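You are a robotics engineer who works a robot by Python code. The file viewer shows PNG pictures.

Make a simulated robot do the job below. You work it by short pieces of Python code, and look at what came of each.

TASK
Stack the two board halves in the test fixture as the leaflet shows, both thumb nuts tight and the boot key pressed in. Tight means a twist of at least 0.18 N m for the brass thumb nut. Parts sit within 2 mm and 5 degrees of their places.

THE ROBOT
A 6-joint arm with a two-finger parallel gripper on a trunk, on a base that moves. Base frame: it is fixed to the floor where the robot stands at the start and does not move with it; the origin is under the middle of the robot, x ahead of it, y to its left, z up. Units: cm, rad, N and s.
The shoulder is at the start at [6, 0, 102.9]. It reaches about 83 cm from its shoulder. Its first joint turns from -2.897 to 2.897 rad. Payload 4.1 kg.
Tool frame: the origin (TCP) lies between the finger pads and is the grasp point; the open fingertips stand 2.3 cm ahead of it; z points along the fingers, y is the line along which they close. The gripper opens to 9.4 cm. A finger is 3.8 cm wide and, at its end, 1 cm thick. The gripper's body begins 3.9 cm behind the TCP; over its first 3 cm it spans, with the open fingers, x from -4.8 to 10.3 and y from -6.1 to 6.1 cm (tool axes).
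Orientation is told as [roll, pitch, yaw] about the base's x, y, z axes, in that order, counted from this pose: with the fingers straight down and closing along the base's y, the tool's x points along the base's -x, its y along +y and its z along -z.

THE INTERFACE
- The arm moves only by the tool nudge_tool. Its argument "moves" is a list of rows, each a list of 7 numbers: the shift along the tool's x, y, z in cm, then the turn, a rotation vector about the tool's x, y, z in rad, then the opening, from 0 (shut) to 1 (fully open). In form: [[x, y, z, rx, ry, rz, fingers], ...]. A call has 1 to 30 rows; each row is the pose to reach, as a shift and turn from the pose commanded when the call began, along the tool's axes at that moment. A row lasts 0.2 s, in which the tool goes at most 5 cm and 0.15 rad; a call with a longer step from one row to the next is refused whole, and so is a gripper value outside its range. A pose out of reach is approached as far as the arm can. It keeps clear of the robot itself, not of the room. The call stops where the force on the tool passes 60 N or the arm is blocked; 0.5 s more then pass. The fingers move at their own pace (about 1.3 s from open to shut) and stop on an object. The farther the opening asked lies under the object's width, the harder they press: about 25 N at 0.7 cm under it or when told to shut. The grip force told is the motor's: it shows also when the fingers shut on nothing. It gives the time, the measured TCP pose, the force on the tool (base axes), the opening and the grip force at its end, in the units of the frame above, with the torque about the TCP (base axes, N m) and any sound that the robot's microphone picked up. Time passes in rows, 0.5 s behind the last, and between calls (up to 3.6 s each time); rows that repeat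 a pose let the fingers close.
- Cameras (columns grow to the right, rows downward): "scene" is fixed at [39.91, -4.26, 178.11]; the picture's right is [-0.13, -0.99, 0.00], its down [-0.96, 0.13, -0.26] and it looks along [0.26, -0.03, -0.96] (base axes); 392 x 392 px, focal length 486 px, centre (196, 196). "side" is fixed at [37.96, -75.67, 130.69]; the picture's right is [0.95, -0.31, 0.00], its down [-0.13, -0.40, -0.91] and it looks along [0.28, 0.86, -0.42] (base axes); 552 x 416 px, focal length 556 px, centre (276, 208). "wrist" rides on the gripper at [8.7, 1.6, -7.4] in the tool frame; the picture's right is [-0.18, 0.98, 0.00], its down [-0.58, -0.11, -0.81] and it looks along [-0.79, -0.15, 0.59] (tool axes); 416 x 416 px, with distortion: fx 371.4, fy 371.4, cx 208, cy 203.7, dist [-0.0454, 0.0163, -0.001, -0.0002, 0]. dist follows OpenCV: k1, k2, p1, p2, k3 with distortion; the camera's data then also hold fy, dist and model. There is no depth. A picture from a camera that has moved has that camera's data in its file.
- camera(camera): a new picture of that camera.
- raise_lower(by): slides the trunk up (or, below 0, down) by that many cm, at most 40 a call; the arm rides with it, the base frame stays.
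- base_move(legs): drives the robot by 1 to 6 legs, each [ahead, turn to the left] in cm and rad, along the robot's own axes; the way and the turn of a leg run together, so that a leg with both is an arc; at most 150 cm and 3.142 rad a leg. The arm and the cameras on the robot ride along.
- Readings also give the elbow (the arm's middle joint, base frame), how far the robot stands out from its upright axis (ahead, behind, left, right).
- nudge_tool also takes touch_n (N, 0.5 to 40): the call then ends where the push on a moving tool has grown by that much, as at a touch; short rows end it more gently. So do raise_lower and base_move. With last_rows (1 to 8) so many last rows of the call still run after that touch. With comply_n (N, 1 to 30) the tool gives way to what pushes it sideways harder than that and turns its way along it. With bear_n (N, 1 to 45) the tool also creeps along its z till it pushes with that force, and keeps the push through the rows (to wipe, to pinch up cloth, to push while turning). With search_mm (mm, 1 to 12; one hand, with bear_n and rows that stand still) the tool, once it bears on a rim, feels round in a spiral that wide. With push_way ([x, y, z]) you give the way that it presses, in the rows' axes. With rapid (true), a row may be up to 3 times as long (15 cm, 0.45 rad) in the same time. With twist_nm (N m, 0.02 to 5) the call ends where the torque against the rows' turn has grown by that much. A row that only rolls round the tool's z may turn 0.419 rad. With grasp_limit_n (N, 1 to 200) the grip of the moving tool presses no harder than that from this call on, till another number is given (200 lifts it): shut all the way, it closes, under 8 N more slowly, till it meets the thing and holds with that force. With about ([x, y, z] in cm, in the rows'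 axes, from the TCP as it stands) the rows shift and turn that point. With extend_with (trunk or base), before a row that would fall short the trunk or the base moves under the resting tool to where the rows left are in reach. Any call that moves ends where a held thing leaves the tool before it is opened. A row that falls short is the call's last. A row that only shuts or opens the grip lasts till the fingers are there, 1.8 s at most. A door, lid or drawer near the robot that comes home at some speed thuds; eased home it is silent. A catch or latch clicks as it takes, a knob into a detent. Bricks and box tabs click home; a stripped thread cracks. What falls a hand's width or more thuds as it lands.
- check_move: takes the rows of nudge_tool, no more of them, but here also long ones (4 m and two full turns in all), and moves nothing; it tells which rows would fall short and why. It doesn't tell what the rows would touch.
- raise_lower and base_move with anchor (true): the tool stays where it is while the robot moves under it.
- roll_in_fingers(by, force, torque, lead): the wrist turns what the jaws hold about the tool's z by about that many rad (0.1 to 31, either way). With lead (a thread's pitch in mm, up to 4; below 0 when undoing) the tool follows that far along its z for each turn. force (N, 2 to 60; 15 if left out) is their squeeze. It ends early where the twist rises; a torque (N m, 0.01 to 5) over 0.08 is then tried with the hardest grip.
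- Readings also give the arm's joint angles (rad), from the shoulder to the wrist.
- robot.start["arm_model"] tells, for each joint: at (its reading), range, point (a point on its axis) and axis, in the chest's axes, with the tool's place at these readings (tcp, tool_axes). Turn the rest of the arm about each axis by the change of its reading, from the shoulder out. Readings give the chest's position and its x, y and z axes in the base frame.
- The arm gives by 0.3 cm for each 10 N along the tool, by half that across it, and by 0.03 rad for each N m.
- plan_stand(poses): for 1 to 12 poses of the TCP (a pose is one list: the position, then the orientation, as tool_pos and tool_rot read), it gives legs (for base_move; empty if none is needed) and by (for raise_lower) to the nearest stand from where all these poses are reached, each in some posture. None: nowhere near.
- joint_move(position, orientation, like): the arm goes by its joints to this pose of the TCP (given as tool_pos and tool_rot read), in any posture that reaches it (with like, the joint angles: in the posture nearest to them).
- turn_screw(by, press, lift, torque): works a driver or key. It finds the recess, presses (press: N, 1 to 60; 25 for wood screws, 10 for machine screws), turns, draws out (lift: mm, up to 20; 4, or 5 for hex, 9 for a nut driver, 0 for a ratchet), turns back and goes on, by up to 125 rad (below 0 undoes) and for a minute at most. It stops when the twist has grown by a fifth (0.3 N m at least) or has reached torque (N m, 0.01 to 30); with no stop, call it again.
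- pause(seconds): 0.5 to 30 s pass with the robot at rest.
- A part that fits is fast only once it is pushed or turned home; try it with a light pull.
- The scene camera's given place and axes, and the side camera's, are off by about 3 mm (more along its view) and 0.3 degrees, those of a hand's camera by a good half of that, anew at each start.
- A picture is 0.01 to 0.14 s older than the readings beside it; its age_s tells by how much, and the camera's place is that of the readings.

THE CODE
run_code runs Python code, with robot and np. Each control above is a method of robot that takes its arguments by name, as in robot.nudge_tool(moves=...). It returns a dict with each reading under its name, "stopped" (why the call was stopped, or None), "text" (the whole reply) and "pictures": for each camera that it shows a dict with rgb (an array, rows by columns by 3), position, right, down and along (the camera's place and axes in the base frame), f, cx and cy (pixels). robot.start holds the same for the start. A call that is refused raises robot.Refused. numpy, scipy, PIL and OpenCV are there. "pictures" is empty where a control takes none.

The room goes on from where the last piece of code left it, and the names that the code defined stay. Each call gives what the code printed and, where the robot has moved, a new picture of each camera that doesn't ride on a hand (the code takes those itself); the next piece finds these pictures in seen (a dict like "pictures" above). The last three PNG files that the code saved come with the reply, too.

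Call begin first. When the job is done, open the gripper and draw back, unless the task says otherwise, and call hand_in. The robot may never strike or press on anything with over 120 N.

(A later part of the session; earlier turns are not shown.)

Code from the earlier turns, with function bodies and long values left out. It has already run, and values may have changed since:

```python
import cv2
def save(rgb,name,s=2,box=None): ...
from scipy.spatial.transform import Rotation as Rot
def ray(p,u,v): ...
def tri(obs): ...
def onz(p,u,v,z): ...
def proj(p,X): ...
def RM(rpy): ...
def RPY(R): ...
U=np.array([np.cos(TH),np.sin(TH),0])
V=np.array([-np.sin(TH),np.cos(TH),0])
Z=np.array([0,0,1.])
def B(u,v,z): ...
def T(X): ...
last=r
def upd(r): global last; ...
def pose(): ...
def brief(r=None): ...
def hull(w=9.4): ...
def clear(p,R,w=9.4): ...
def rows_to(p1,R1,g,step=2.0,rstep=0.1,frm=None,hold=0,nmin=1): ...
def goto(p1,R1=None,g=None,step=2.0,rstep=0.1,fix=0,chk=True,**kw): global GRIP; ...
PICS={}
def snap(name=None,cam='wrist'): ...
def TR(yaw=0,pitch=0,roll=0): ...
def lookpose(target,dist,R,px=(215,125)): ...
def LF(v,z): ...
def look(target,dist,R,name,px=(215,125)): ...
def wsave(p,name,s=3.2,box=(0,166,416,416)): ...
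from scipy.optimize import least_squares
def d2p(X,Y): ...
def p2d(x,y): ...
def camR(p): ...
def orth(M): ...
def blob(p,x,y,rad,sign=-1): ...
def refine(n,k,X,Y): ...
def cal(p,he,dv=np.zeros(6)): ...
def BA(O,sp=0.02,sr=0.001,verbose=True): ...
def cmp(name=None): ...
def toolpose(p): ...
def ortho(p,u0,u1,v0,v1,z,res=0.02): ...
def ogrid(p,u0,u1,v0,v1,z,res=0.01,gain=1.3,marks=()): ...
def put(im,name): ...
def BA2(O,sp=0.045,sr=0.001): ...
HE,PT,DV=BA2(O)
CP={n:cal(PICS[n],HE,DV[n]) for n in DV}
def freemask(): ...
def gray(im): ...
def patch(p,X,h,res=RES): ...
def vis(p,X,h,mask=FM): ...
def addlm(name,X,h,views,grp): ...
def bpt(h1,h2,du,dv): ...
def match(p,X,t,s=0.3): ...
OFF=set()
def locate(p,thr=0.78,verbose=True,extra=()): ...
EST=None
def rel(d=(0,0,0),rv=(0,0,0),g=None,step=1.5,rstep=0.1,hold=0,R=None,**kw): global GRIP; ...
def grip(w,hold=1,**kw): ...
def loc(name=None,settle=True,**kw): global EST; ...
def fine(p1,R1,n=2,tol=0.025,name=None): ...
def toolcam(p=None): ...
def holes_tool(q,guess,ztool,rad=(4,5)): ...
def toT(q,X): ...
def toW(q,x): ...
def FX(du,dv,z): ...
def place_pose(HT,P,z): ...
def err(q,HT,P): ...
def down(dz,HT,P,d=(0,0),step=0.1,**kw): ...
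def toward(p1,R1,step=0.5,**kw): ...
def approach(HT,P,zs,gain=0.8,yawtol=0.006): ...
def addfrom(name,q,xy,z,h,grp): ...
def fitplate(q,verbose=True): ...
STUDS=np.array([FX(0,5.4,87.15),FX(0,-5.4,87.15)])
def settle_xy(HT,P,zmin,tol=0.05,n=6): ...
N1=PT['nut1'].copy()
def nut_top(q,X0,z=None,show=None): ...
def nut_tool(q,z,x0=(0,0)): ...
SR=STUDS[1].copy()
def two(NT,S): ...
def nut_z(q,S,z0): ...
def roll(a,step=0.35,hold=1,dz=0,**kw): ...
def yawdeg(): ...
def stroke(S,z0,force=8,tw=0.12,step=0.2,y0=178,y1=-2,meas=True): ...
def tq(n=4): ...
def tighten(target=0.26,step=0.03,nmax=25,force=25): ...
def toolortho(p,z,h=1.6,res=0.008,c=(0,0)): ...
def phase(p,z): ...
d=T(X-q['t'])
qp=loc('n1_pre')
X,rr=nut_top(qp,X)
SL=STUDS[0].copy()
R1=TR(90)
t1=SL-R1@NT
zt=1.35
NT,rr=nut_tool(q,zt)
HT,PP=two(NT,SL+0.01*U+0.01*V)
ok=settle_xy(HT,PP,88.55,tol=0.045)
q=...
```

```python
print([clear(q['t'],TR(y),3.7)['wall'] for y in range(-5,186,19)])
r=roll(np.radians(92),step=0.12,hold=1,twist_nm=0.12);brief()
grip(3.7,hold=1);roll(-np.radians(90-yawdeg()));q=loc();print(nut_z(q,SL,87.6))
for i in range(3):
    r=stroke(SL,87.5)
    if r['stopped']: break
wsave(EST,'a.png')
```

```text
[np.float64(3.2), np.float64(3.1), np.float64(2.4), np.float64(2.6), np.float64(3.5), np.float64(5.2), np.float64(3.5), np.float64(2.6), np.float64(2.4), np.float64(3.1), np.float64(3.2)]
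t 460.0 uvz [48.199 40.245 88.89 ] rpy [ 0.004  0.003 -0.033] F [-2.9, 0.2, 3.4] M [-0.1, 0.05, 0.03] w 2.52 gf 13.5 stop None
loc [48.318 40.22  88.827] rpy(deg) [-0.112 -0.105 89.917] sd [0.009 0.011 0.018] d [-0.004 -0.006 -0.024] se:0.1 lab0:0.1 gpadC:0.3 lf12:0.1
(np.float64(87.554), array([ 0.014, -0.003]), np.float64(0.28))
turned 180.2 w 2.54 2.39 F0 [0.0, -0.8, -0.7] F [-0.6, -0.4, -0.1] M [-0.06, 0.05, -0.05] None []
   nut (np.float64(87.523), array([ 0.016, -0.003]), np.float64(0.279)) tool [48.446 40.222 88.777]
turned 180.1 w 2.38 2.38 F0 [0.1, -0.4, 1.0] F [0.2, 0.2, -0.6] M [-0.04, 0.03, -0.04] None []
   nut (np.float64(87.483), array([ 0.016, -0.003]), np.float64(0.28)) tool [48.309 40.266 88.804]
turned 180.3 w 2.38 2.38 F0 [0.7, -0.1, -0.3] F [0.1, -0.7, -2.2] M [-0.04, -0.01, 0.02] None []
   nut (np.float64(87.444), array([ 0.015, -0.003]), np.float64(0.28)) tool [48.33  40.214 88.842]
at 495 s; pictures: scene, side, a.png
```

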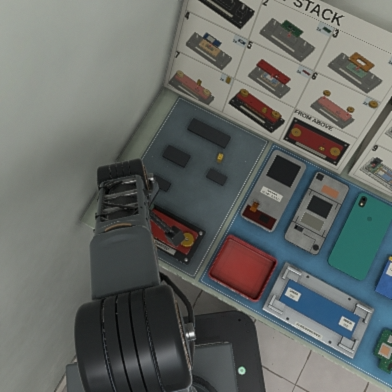

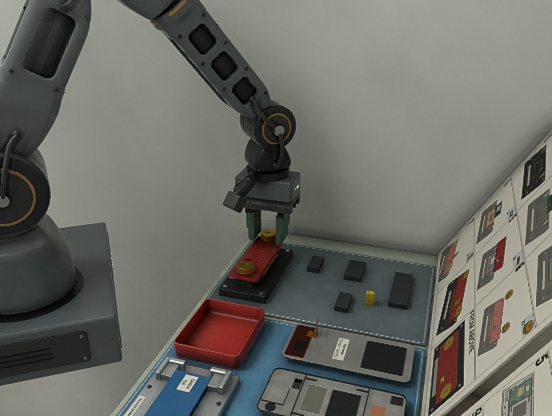

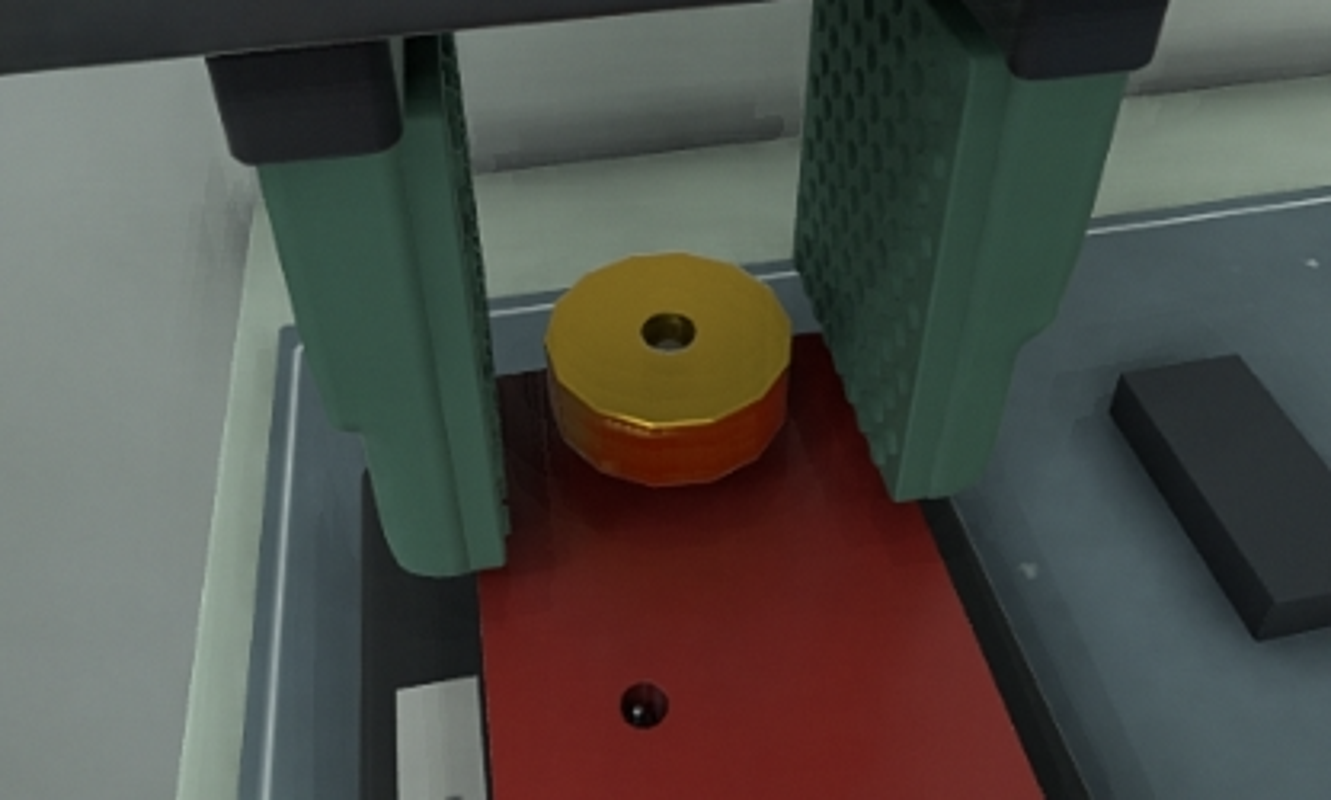

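```python
rel((0,0,-0.12),R=EST['R'],hold=1);loc(verbose=False)
for i in range(6):
    z=nut_z(EST,SL,87.4)[0]
    r=stroke(SL,87.4,step=0.2 if z>87.37 else 0.11,tw=0.1)
    if r['stopped']: break
wsave(EST,'a.png')
```

```text
turned 180.2 w 2.37 2.39 F0 [0.4, 0.4, 0.0] F [0.3, 3.1, -2.4] M [0.03, 0.02, 0.01] None []
   nut (np.float64(87.392), array([ 0.021, -0.004]), np.float64(0.28)) tool [48.366 40.182 88.723]
turned 180.4 w 2.38 2.41 F0 [0.4, 2.2, 0.0] F [-1.3, -0.8, 0.8] M [0.01, 0.03, 0.05] None []
   nut (np.float64(87.36), array([ 0.014, -0.002]), np.float64(0.279)) tool [48.361 40.303 88.592]
turned 180.3 w 2.37 2.37 F0 [0.2, -0.3, 0.4] F [-0.3, -3.6, -0.1] M [-0.01, -0.02, -0.02] None []
   nut (np.float64(87.323), array([ 0.02 , -0.004]), np.float64(0.28)) tool [48.361 40.244 88.691]
turned 180.1 w 2.37 2.38 F0 [-0.2, -0.6, 0.6] F [-0.8, -1.3, 0.2] M [-0.02, -0.01, 0.0] None []
   nut (np.float64(87.269), array([ 0.011, -0.002]), np.float64(0.284)) tool [48.35  40.184 88.658]
turned 129.4 w 2.4 2.4 F0 [-2.5, 0.1, 0.5] F [-0.4, -0.2, 0.3] M [0.04, -0.04, 0.01] stopped in row 22: the torque grew by the amount asked; the commanded pose is now the measured one []
   nut (np.float64(87.254), array([ 0.019, -0.004]), np.float64(0.28)) tool [48.34  40.298 88.571]
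at 556 s; pictures: scene, side, a.png
```

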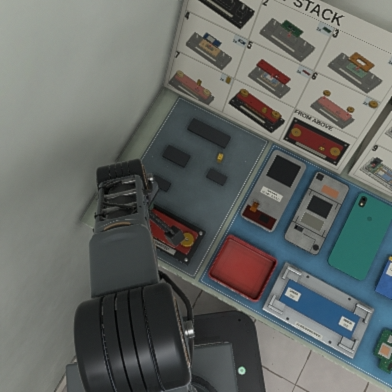

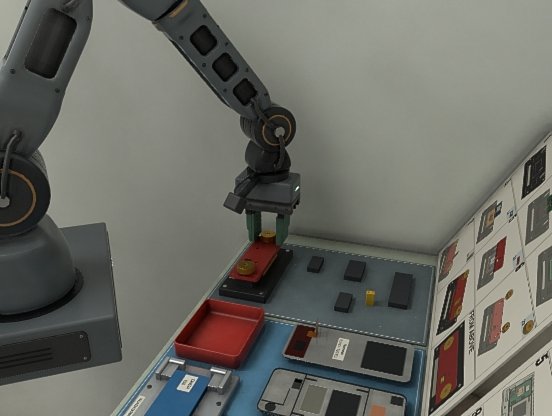

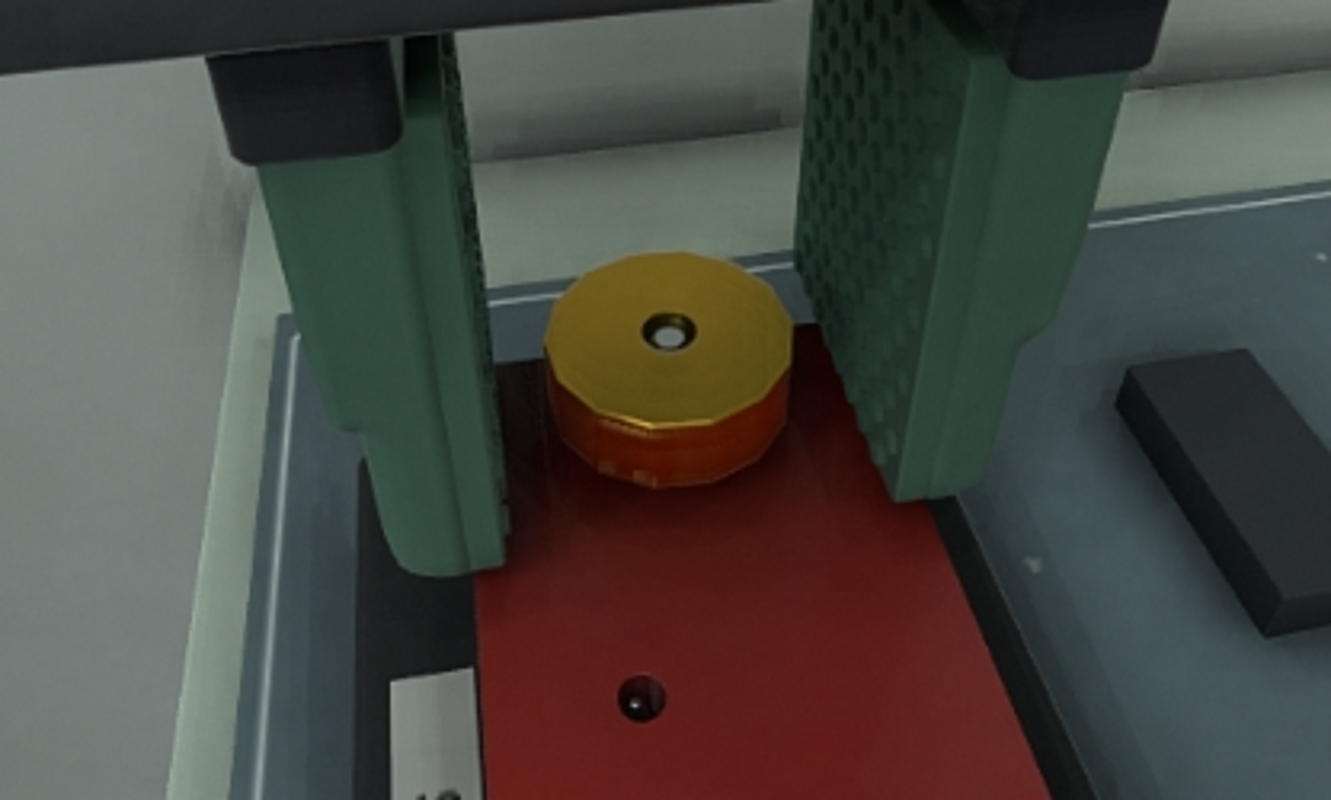

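```python
roll(-np.radians(175-yawdeg()));z0=tq(4);grip(0,grasp_limit_n=30,hold=2);print(z0,last['grip_width'],last['gripper_force'],last['wrist_force']);a0=yawdeg();H=[]
for i in range(16):
    r=roll(0.18,step=0.036,hold=0,twist_nm=0.33);H.append(r['ft_torque'][2])
    print(round(a0-yawdeg(),1),r['ft_torque'],r['grip_width'],r['wrist_force'],r['stopped'])
    if r['stopped'] or np.mean(H[-3:])>0.245 or yawdeg()<8: break
print(yawdeg())
```

```text
8.673617379884035e-19 2.45 25.0 [-1.2, -0.9, 0.3]
10.2 [0.03, -0.03, 0.13] 2.45 [-2.4, -0.6, 1.3] None
20.5 [0.01, -0.05, 0.12] 2.45 [-0.7, -0.1, 0.0] None
30.6 [-0.01, 0.01, 0.08] 2.45 [0.7, -0.2, -0.6] None
41.1 [-0.02, 0.03, 0.18] 2.45 [-0.5, 0.0, 0.3] None
51.3 [-0.03, -0.02, 0.15] 2.45 [-0.7, -0.3, -0.1] None
61.7 [-0.01, 0.01, 0.15] 2.45 [-2.9, 0.8, 0.9] None
71.8 [0.02, 0.04, 0.18] 2.45 [1.1, -1.6, -1.1] None
82.0 [-0.01, 0.03, 0.24] 2.45 [0.7, -0.4, -0.4] None
92.5 [0.07, 0.02, 0.21] 2.46 [-0.5, -1.1, -0.1] None
102.8 [0.0, 0.01, 0.18] 2.41 [-2.4, 0.5, 0.0] None
113.2 [-0.04, 0.01, 0.15] 2.47 [0.4, -0.2, -0.6] None
123.6 [0.0, -0.01, 0.08] 2.46 [-0.3, -0.3, 0.1] None
134.4 [0.0, -0.05, -0.12] 2.34 [-0.1, -0.3, 1.1] None
143.8 [0.03, 0.01, 0.24] 2.31 [-0.2, -0.3, 0.0] None
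154.5 [-0.02, -0.02, 0.28] 2.31 [1.0, 0.8, -0.4] None
164.6 [-0.03, -0.01, 0.28] 2.31 [-0.1, 0.4, -0.2] None
10.459603439599874
at 581 s; pictures: scene, side
```

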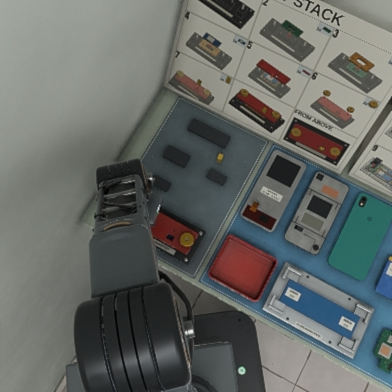

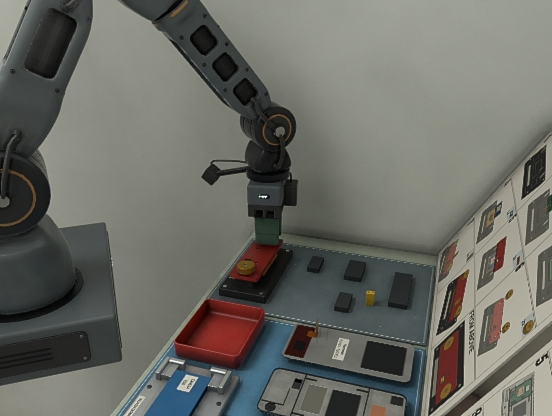

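```python
print(last['text']);ims=[];a0=yawdeg()
for i in range(3):
    if i: r=roll(0.07,step=0.03,hold=0,twist_nm=0.45);print(r['ft_torque'],r['stopped'],r['grip_width'])
    upd(robot.pause(seconds=0.5));p=snap();print(round(a0-yawdeg(),1),phase(p,1.33),last['ft_torque']);ims.append(toolortho(p,1.33))
put(np.clip(np.hstack(ims)*1.5,0,255).astype(np.uint8),'a.png')
grip(3.8,hold=2);roll(-np.radians(90-yawdeg()));q=loc();print(nut_z(q,SL,87.3));wsave(q,'b.png')
```

```text
time: 581.4
tool_pos: [62.82, 3.8, 88.58]
tool_rot: [-0.003, -0.003, -0.451]
wrist_force: [-0.1, 0.4, -0.2]
ft_torque: [-0.03, -0.01, 0.28]
grip_width: 2.31
gripper_force: 25.1
joint angles: [-0.105, 0.368, 0.0, 2.117, -0.007, 0.658, 0.56]
elbow: [39.77, 1.58, 130.75]
joints allow a turn about the tool's z of: [2.443, -3.491]
trunk travel left (down, up): [-45.9, 13.1]
robot x, y, heading: [18.49, 0.19, 0.0]
stands out: [48.9, 25.8, 27.5, 26.8]
chest position: [18.96, -0.05, 102.83]
chest axes: [[1.0, -0.0021, 0.0], [0.0021, 1.0, 0.0], [0.0, 0.0, 1.0]]
0.3 {12: (0.0101, -13.6), 14: (0.0138, -10.2), 16: (0.0041, -9.9)} [0.0, 0.01, 0.13]
[0.01, 0.02, 0.3] None 2.31
4.3 {12: (0.0092, -14.3), 14: (0.0118, -10.6), 16: (0.0059, -11.1)} [0.03, 0.02, 0.12]
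[0.02, -0.04, 0.23] None 2.31
8.4 {12: (0.0088, -14.6), 14: (0.0134, -10.9), 16: (0.0081, -11.2)} [-0.06, 0.06, 0.19]
loc [48.334 40.243 88.613] rpy(deg) [-0.111 -0.239 90.109] sd [0.008 0.011 0.016] d [-0.008 -0.05  -0.012] se:0.1 lab0:0.1 gpadC:0.2 lf11:0.5 lf12:0.2
(np.float64(87.239), array([ 0.022, -0.004]), np.float64(0.281))
at 588 s; pictures: scene, side, a.png, b.png
```

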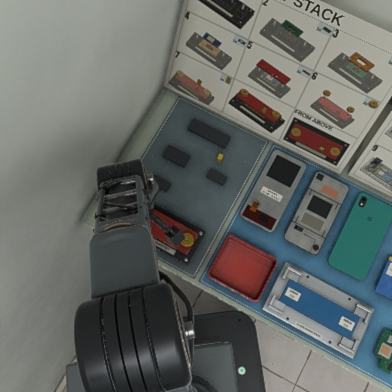

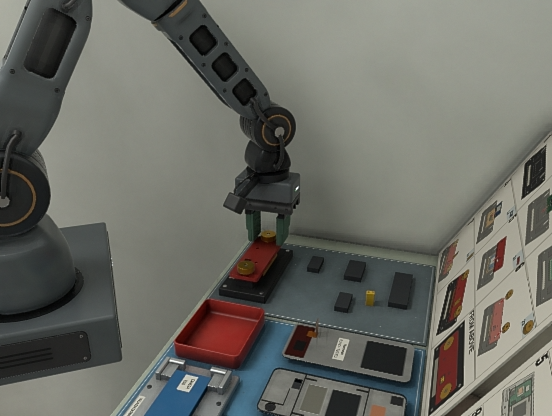

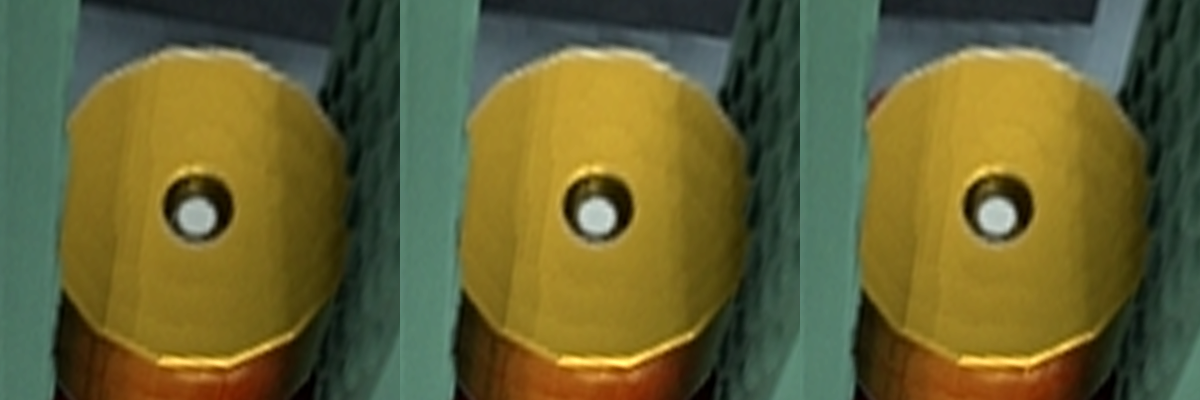

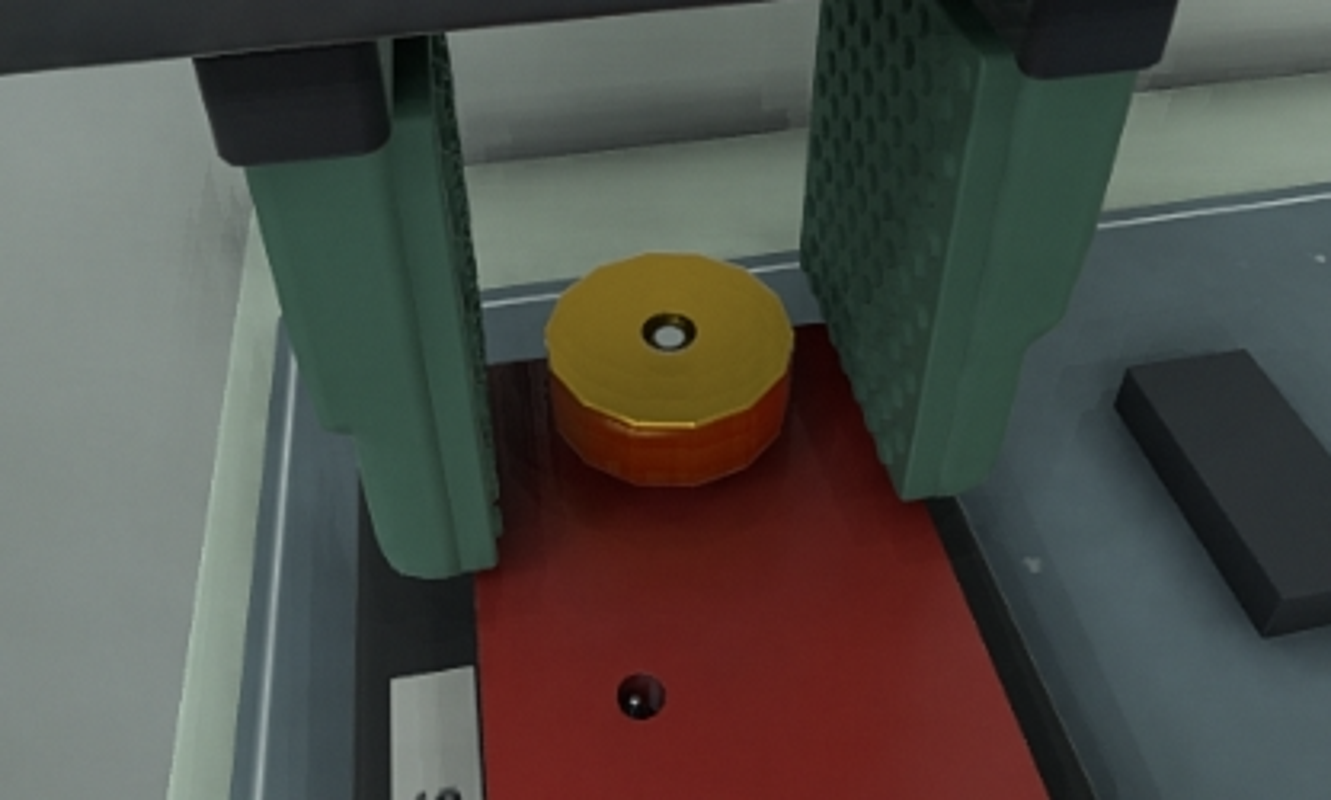

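```python
rel((0,0,3.0),R=EST['R'],step=0.8)
tg=SR.copy();tg[2]=91.5;goto(tg+0.02*U,TR(90));q=loc()
tg[2]=89.9;q=toward(tg+0.02*U,TR(90),step=0.4)
d=T(tg+0.02*U-q['t']);rel((d[0]*.6,d[1]*.6,88.65-T(q['t'])[2]),R=q['R'],step=0.25,hold=1);q=loc();print(nut_z(q,SR,87.3));wsave(q,'b.png')
z0=tq(3);grip(0,grasp_limit_n=30,hold=2);print(z0,last['grip_width'],last['gripper_force'],last['wrist_force']);a0=yawdeg()
for i in range(5):
    if i: r=roll(0.08,step=0.03,hold=0,twist_nm=0.4);print(r['ft_torque'],r['stopped'],r['grip_width'],r['wrist_force'])
    upd(robot.pause(seconds=0.5));p=snap();print(round(a0-yawdeg(),1),phase(p,1.39)[14],last['ft_torque'])
```

```text
loc [48.399 29.166 91.407] rpy(deg) [ 0.062  0.368 90.037] sd [0.017 0.017 0.021] d [-0.015  0.047 -0.017] scBR:0.5 sd:0.2 se:0.0 sg:0.3 sh:0.1
loc [48.362 29.506 89.835] rpy(deg) [ 0.287 -0.12  90.027] sd [0.011 0.011 0.02 ] d [ 0.043  0.057 -0.03 ] scFR:0.1 scBR:0.2 sd:0.2 sg:0.7
loc [48.393 29.452 88.603] rpy(deg) [ 0.281 -0.14  90.047] sd [0.01  0.011 0.019] d [-0.015  0.001  0.043] scFR:0.3 scBR:0.3 sd:0.1 sg:0.9
(np.float64(87.257), array([ 0.01 , -0.002]), np.float64(0.278))
0.0 2.47 25.6 [-1.1, 0.9, -1.0]
0.0 (0.0161, -2.5) [0.05, 0.03, -0.01]
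[0.04, 0.03, 0.11] None 2.46 [-2.6, 3.3, -0.3]
4.8 (0.0154, -6.4) [0.04, -0.01, 0.08]
[0.06, 0.04, 0.08] None 2.51 [-3.0, 3.6, 0.4]
9.3 (0.0138, -11.1) [0.03, 0.0, 0.09]
[0.06, 0.0, 0.02] None 2.46 [-2.0, 4.8, 0.3]
14.0 (0.0137, 10.4) [0.01, -0.02, 0.03]
[0.03, 0.05, -0.03] None 2.43 [-2.1, 1.1, -0.7]
18.5 (0.0125, 5.7) [0.04, 0.04, 0.0]
at 604 s; pictures: scene, side, b.png
```

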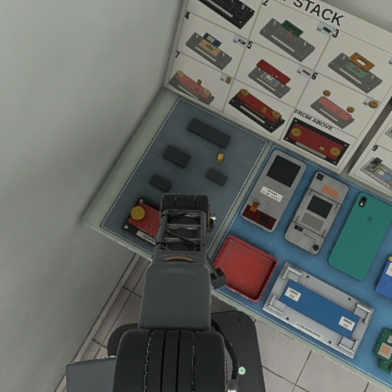

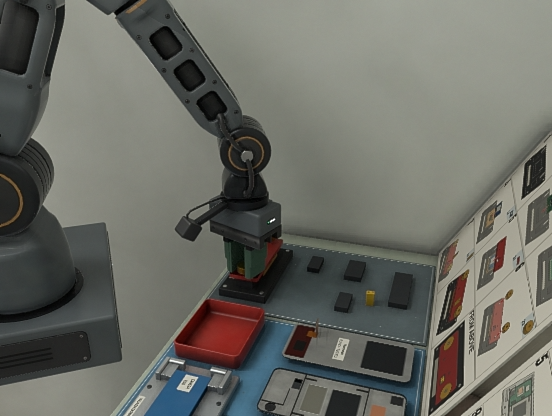

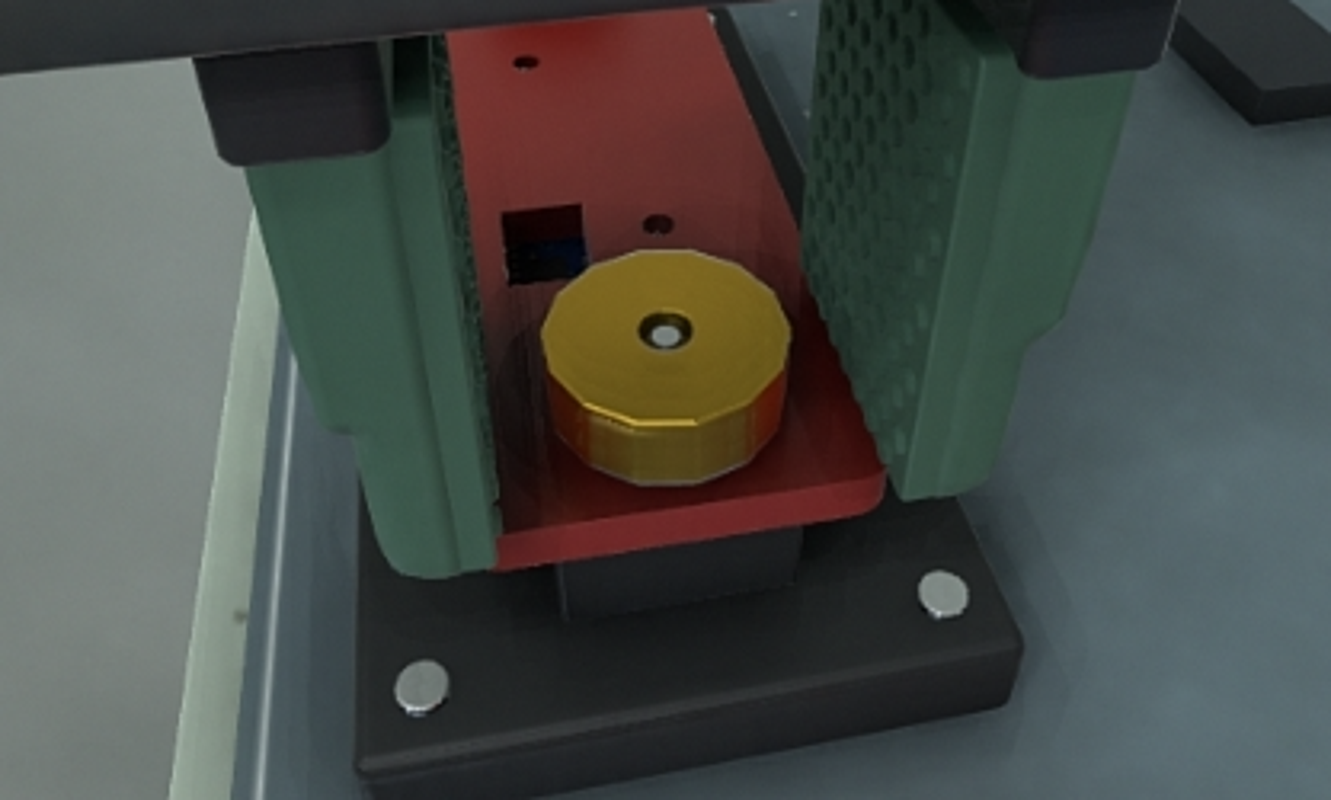

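```python
prev=phase(p,1.39)[14][1];nb=0
for i in range(12):
    r=roll(0.08,step=0.03,hold=0,twist_nm=0.4);m=r['ft_torque'][2]
    upd(robot.pause(seconds=0.5));p=snap();ph=phase(p,1.39)[14][1];slip=(prev-ph+12.86)%25.71-12.86;prev=ph
    print(round(a0-yawdeg(),1),'M',m,'w',r['grip_width'],'slip',round(slip,1),r['wrist_force'],r['stopped'])
    if abs(slip)<1.5: nb+=1
    if nb>=3 or r['stopped']: break
```

```text
23.0 M -0.1 w 2.34 slip 5.8 [-2.9, 1.1, 0.3] None
27.4 M 0.09 w 2.36 slip 3.4 [-0.4, -0.5, 0.4] None
31.9 M 0.34 w 2.36 slip 0.8 [0.3, 0.6, 0.1] None
36.4 M 0.33 w 2.36 slip 0.5 [-0.5, -0.1, -0.2] None
40.9 M 0.31 w 2.36 slip 0.4 [-0.1, -0.8, -0.4] None
at 612 s; pictures: scene, side
```

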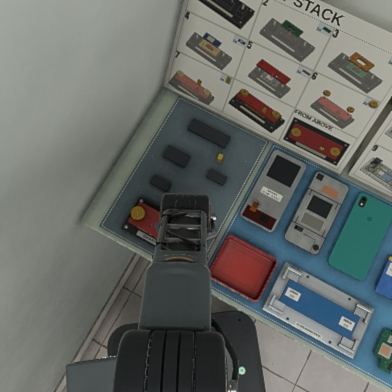

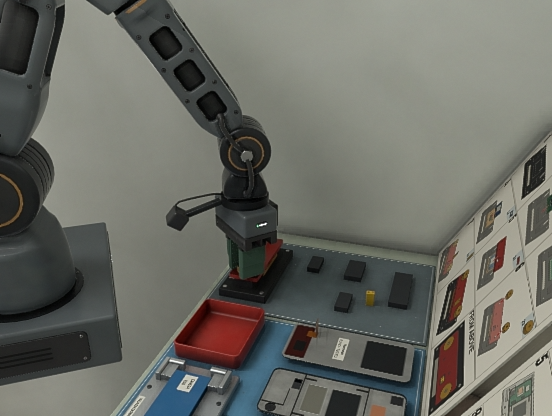

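```python
grip(4.2,hold=2);rel((0,0,3.5),step=0.8,g=1.0)
K0=B(67.04,32.12,84.45)
goto(B(66.0,29.5,90.5),TR(90));q=loc('K1');CP['K1']=q;wsave(q,'a.png')
goto(B(66.5,32.1,89.5),TR(0));q=loc('K2');CP['K2']=q;wsave(q,'b.png')
def zoom(q,X,h=40,s=7):
    x,y=proj(q,X)[0];x=int(x);y=int(y)
    im=np.pad(q['rgb'],((h,h),(h,h),(0,0)))[y:y+2*h,x:x+2*h][::-1,::-1]
    return cv2.resize(np.ascontiguousarray(im).astype(np.uint8),None,fx=s,fy=s,interpolation=cv2.INTER_CUBIC)
put(np.hstack([zoom(CP[n],K0-Z,45) for n in('K1','K2')]),'c.png')
```

```text
loc [66.068 29.445 90.236] rpy(deg) [ 0.082  0.169 90.193] sd [0.025 0.04  0.035] d [-0.003  0.026  0.041] sa:0.1 sb:0.0
loc [66.433 32.093 89.601] rpy(deg) [-0.026 -0.186  0.116] sd [0.022 0.036 0.044] d [-0.084  0.02  -0.039] sc:0.1
at 623 s; pictures: scene, side, a.png, b.png, c.png
```

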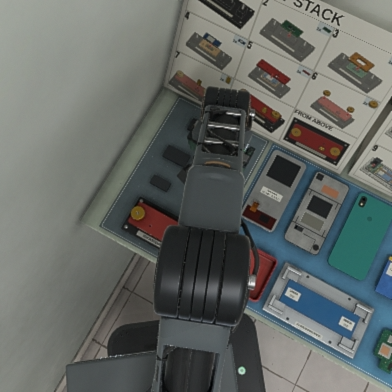

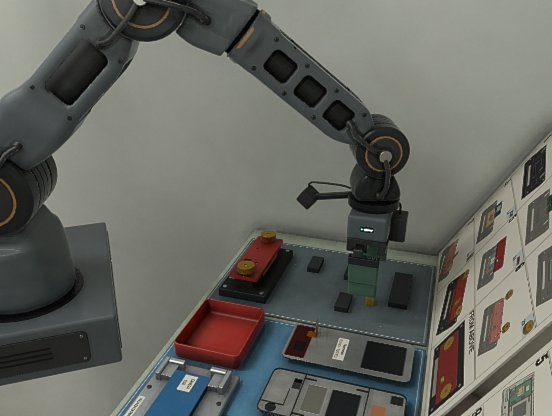

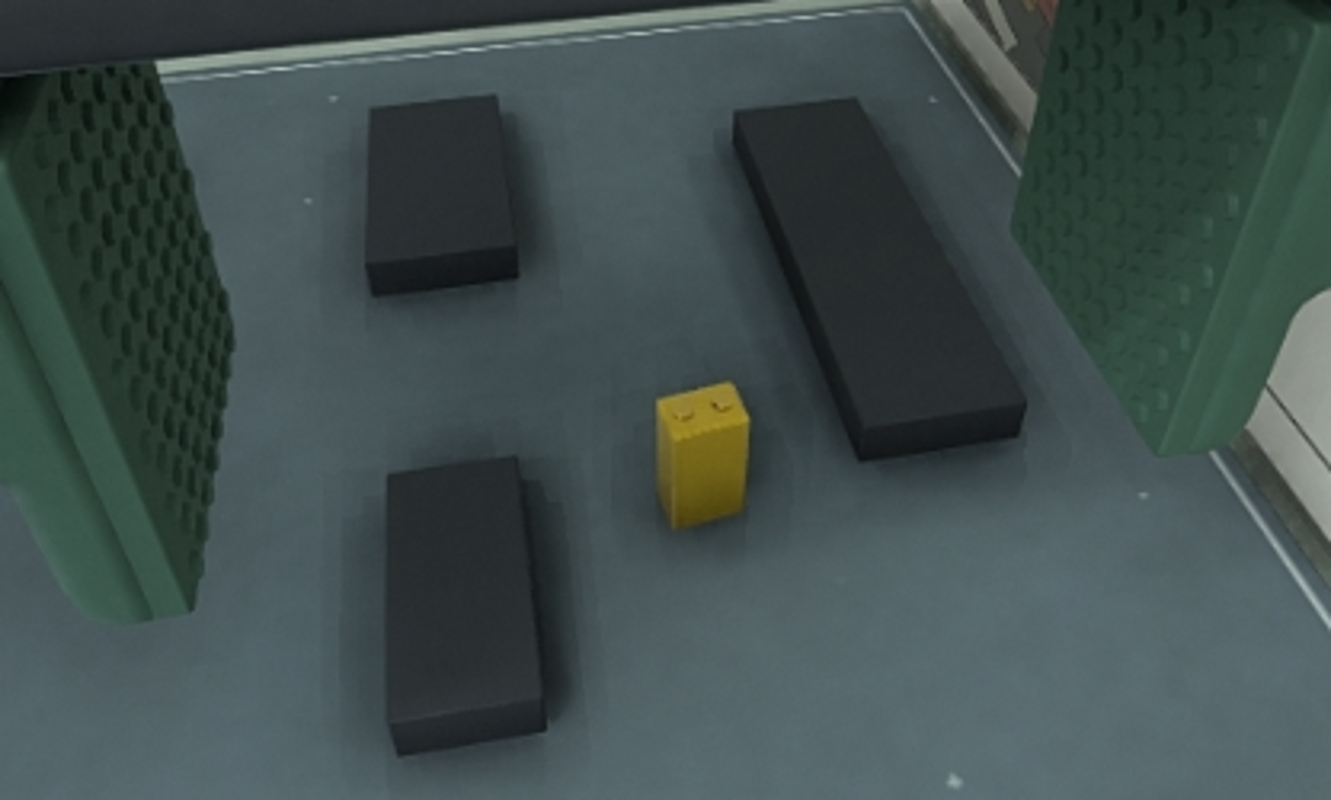

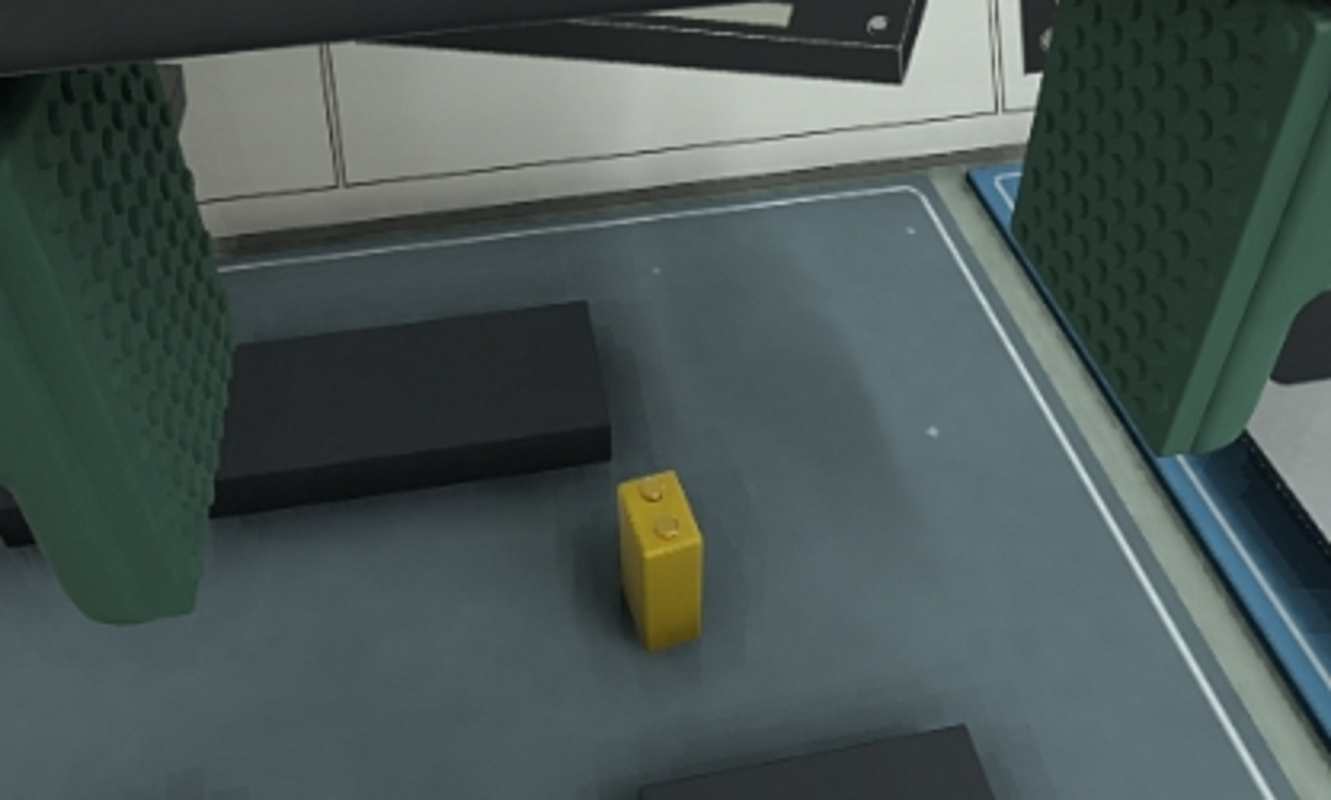

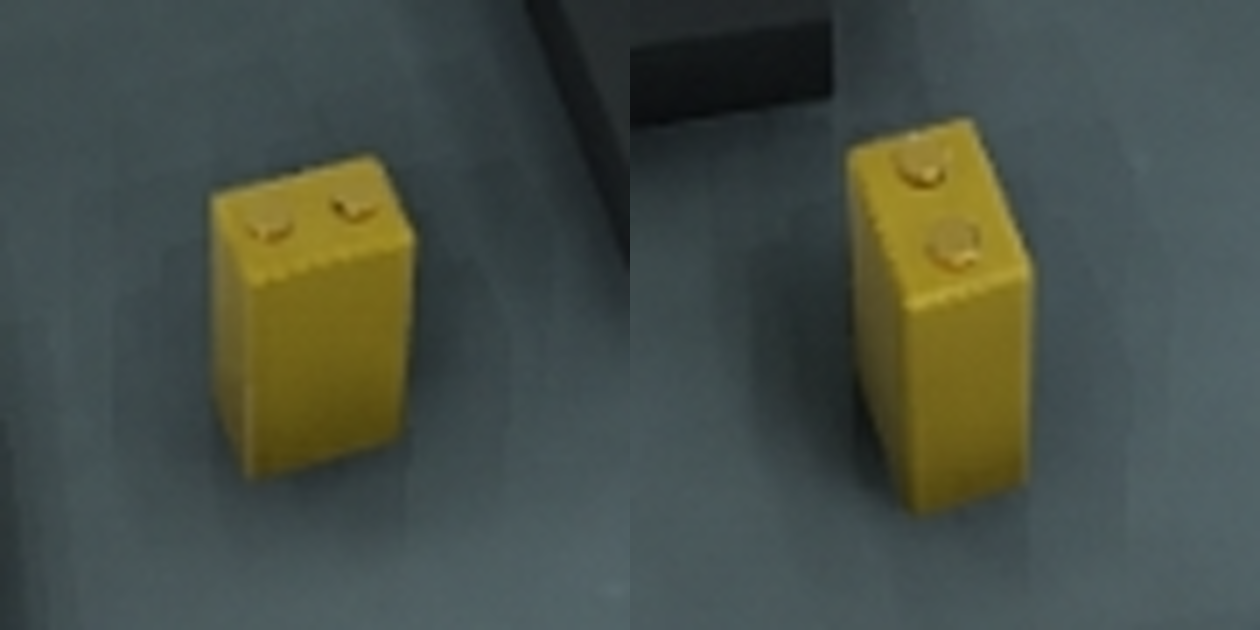

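```python
o1={'sa':(333,98),'sb':(308,201),'sc':(954,781),'si':(1143,495),'rp1':(860,429),'rp2':(1026,401),'bp1':(543,698)}
o2={'sc':(932,432),'si':(656,270),'rp1':(610,425),'rp2':(587,301),'bp1':(964,724)}
k1={(-1,1,1):(657,401),(1,1,1):(731,382),(1,-1,1):(749,417),(-1,-1,1):(675,438),(-1,-1,0):(673,529),(1,-1,0):(743,511)}
k2={(1,1,1):(618,486),(1,-1,1):(675,470),(-1,-1,1):(702,539),(-1,1,1):(644,555),(-1,1,0):(650,653),(-1,-1,0):(700,637)}
def keyc(a,s): return B(a[0],a[1],a[2]+s[2]*a[6])+Rot.from_rotvec([0,0,a[3]]).as_matrix()@(s[0]*a[4]/2*U+s[1]*a[5]/2*V)
un=['si','rp1','rp2','bp1'];zz={'si':82.253,'rp1':83.15,'rp2':83.15,'bp1':83.15}
def f(a):
    res=[];P=dict(PT);P.update({k:B(*a[19+2*i:21+2*i],zz[k]) for i,k in enumerate(un)})
    for n,o,kk,dv in(('K1',o1,k1,a[7:13]),('K2',o2,k2,a[13:19])):
        c=cal(PICS[n],HE,dv)
        res+=[(proj(c,P[k])[0]-d2p(*xy))/0.3 for k,xy in o.items()]+[(proj(c,keyc(a,s))[0]-d2p(*xy))/0.4 for s,xy in kk.items()]+[dv[:3]/0.045,dv[3:]/0.001]
    return np.concatenate(res+[[(a[2]-82.253)/0.03]])
x0=np.r_[67.04,32.12,82.25,0.07,1.2,0.8,2.2,np.zeros(12),np.ravel([T(onz(CP['K1'],*d2p(*o1[k]),zz[k]))[:2] for k in un])]
s=least_squares(f,x0,x_scale='jac');KA=s.x[:7];print(KA,np.degrees(KA[3]),np.sqrt(np.mean(s.fun**2)),s.x[19:])
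CP['K1']=cal(PICS['K1'],HE,s.x[7:13]);CP['K2']=cal(PICS['K2'],HE,s.x[13:19])
q2=CP['K2']
addfrom('si',q2,(656,270),82.253,0.24,'mat');addfrom('sk',q2,(910,231),82.253,0.24,'mat');addfrom('matC2',q2,(914,188),82.253,0.4,'mat');addfrom('rp2',q2,(587,301),83.15,0.35,'mat')
```

```text
[67.041 32.098 82.288  0.141  1.132  0.739  2.161] 8.074027897740296 0.7354737715233353 [73.948 30.937 69.656 32.38  72.431 32.39  64.301 28.884]
si [73.968 30.932 82.253]
sk [74.164 25.92  82.253]
matC2 [75.434 25.376 82.253]
rp2 [72.427 32.382 83.15 ]
at 623 s; pictures: none, as the robot has not moved
```

```python
KY=np.degrees(KA[3]);KT=B(KA[0],KA[1],84.45);RK=TR(KY)
tg=KT-RK@np.array([0.9,0,0]);tg[2]=88.6
goto(tg,RK,g=2.0/9.4);q=loc();print(toT(q,KT))
tg[2]=87.4;q=toward(tg,RK,step=0.3);print(toT(q,KT));wsave(q,'a.png')
```

```text
loc [67.808 32.156 88.549] rpy(deg) [-0.278  0.383  7.762] sd [0.021 0.029 0.035] d [-0.107 -0.041 -0.072] sc:0.2 sk:0.0 rp2:0.3
[0.741 0.066 4.104]
loc [67.938 32.173 87.377] rpy(deg) [0.391 0.102 8.261] sd [0.018 0.021 0.024] d [-0.154 -0.029 -0.03 ] sc:0.2 sk:0.1 matC2:0.1 rp2:0.1
[0.893 0.035 2.929]
at 626 s; pictures: scene, side, a.png
```

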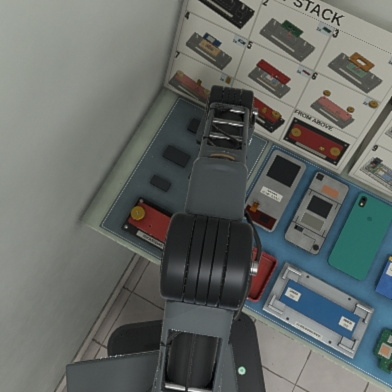

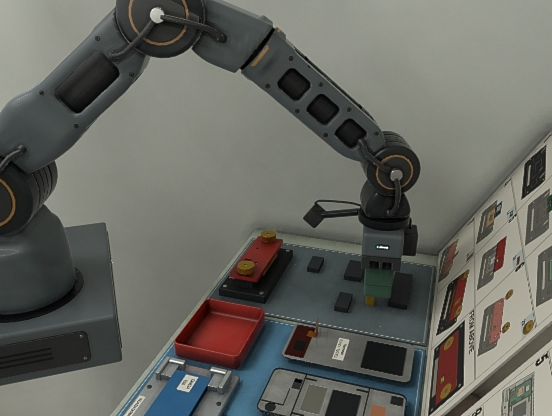

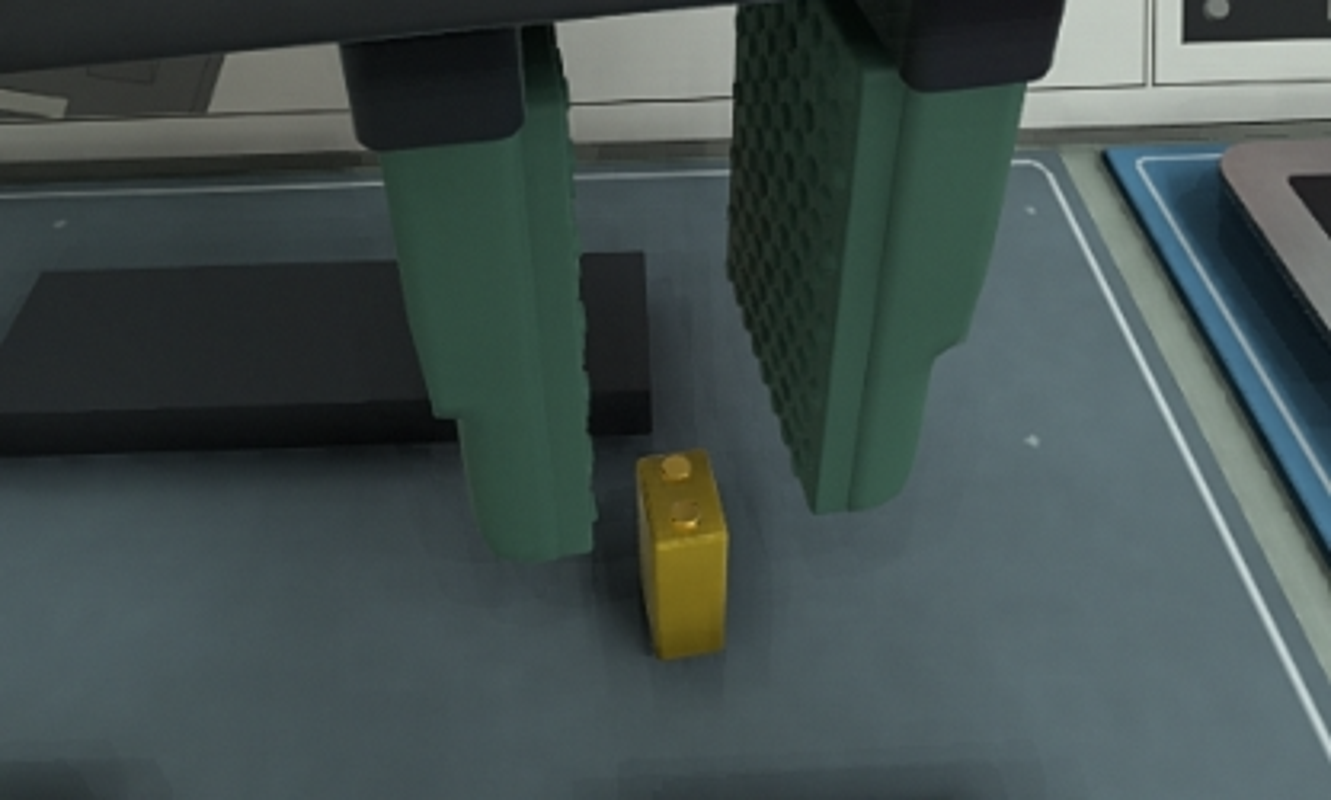

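```python
rel((0,0,-0.9),R=q['R'],step=0.25,hold=1);q=loc();print(toT(q,KT))
e=toT(q,KT);d=T(q['R']@np.array([e[0]-0.9,e[1]-0.01,0]))
rel((d[0]*.5,d[1]*.5,85.76-T(q['t'])[2]),R=q['R'],step=0.25,hold=1);qp=loc('key_pre');print(toT(qp,KT));brief();wsave(qp,'a.png')
grip(0,grasp_limit_n=10,hold=3);brief()
q=loc('key_held');wsave(q,'b.png');brief()
```

```text
loc [67.942 32.187 86.53 ] rpy(deg) [0.39  0.127 8.288] sd [0.018 0.024 0.025] d [-0.006 -0.022 -0.045] sc:0.4 sk:0.1 matC2:0.0 rp2:0.3
[0.9   0.027 2.082]
loc [67.949 32.219 85.855] rpy(deg) [0.356 0.082 8.265] sd [0.019 0.024 0.023] d [-0.098 -0.071 -0.003] sc:0.3 sk:0.1 matC2:0.1 rp2:0.3
[0.913 0.002 1.407]
t 629.2 uvz [67.977 32.289 85.8  ] rpy [0.006 0.002 0.146] F [-0.5, 1.7, -0.2] M [-0.01, 0.0, -0.01] w 1.99 gf 0.1 stop None
t 631.2 uvz [67.985 32.295 85.79 ] rpy [0.006 0.002 0.146] F [-0.5, 0.3, 0.4] M [0.01, -0.01, 0.02] w 0.74 gf 10.1 stop None
loc [67.923 32.242 85.862] rpy(deg) [0.336 0.087 8.266] sd [0.02  0.031 0.029] d [-0.115 -0.037  0.014] sc:0.2 sk:0.3 matC2:0.1
t 631.7 uvz [67.985 32.295 85.79 ] rpy [0.006 0.002 0.146] F [-0.1, -0.8, -0.4] M [0.01, 0.02, 0.01] w 0.74 gf 10.0 stop None
at 632 s; pictures: scene, side, a.png, b.png
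```

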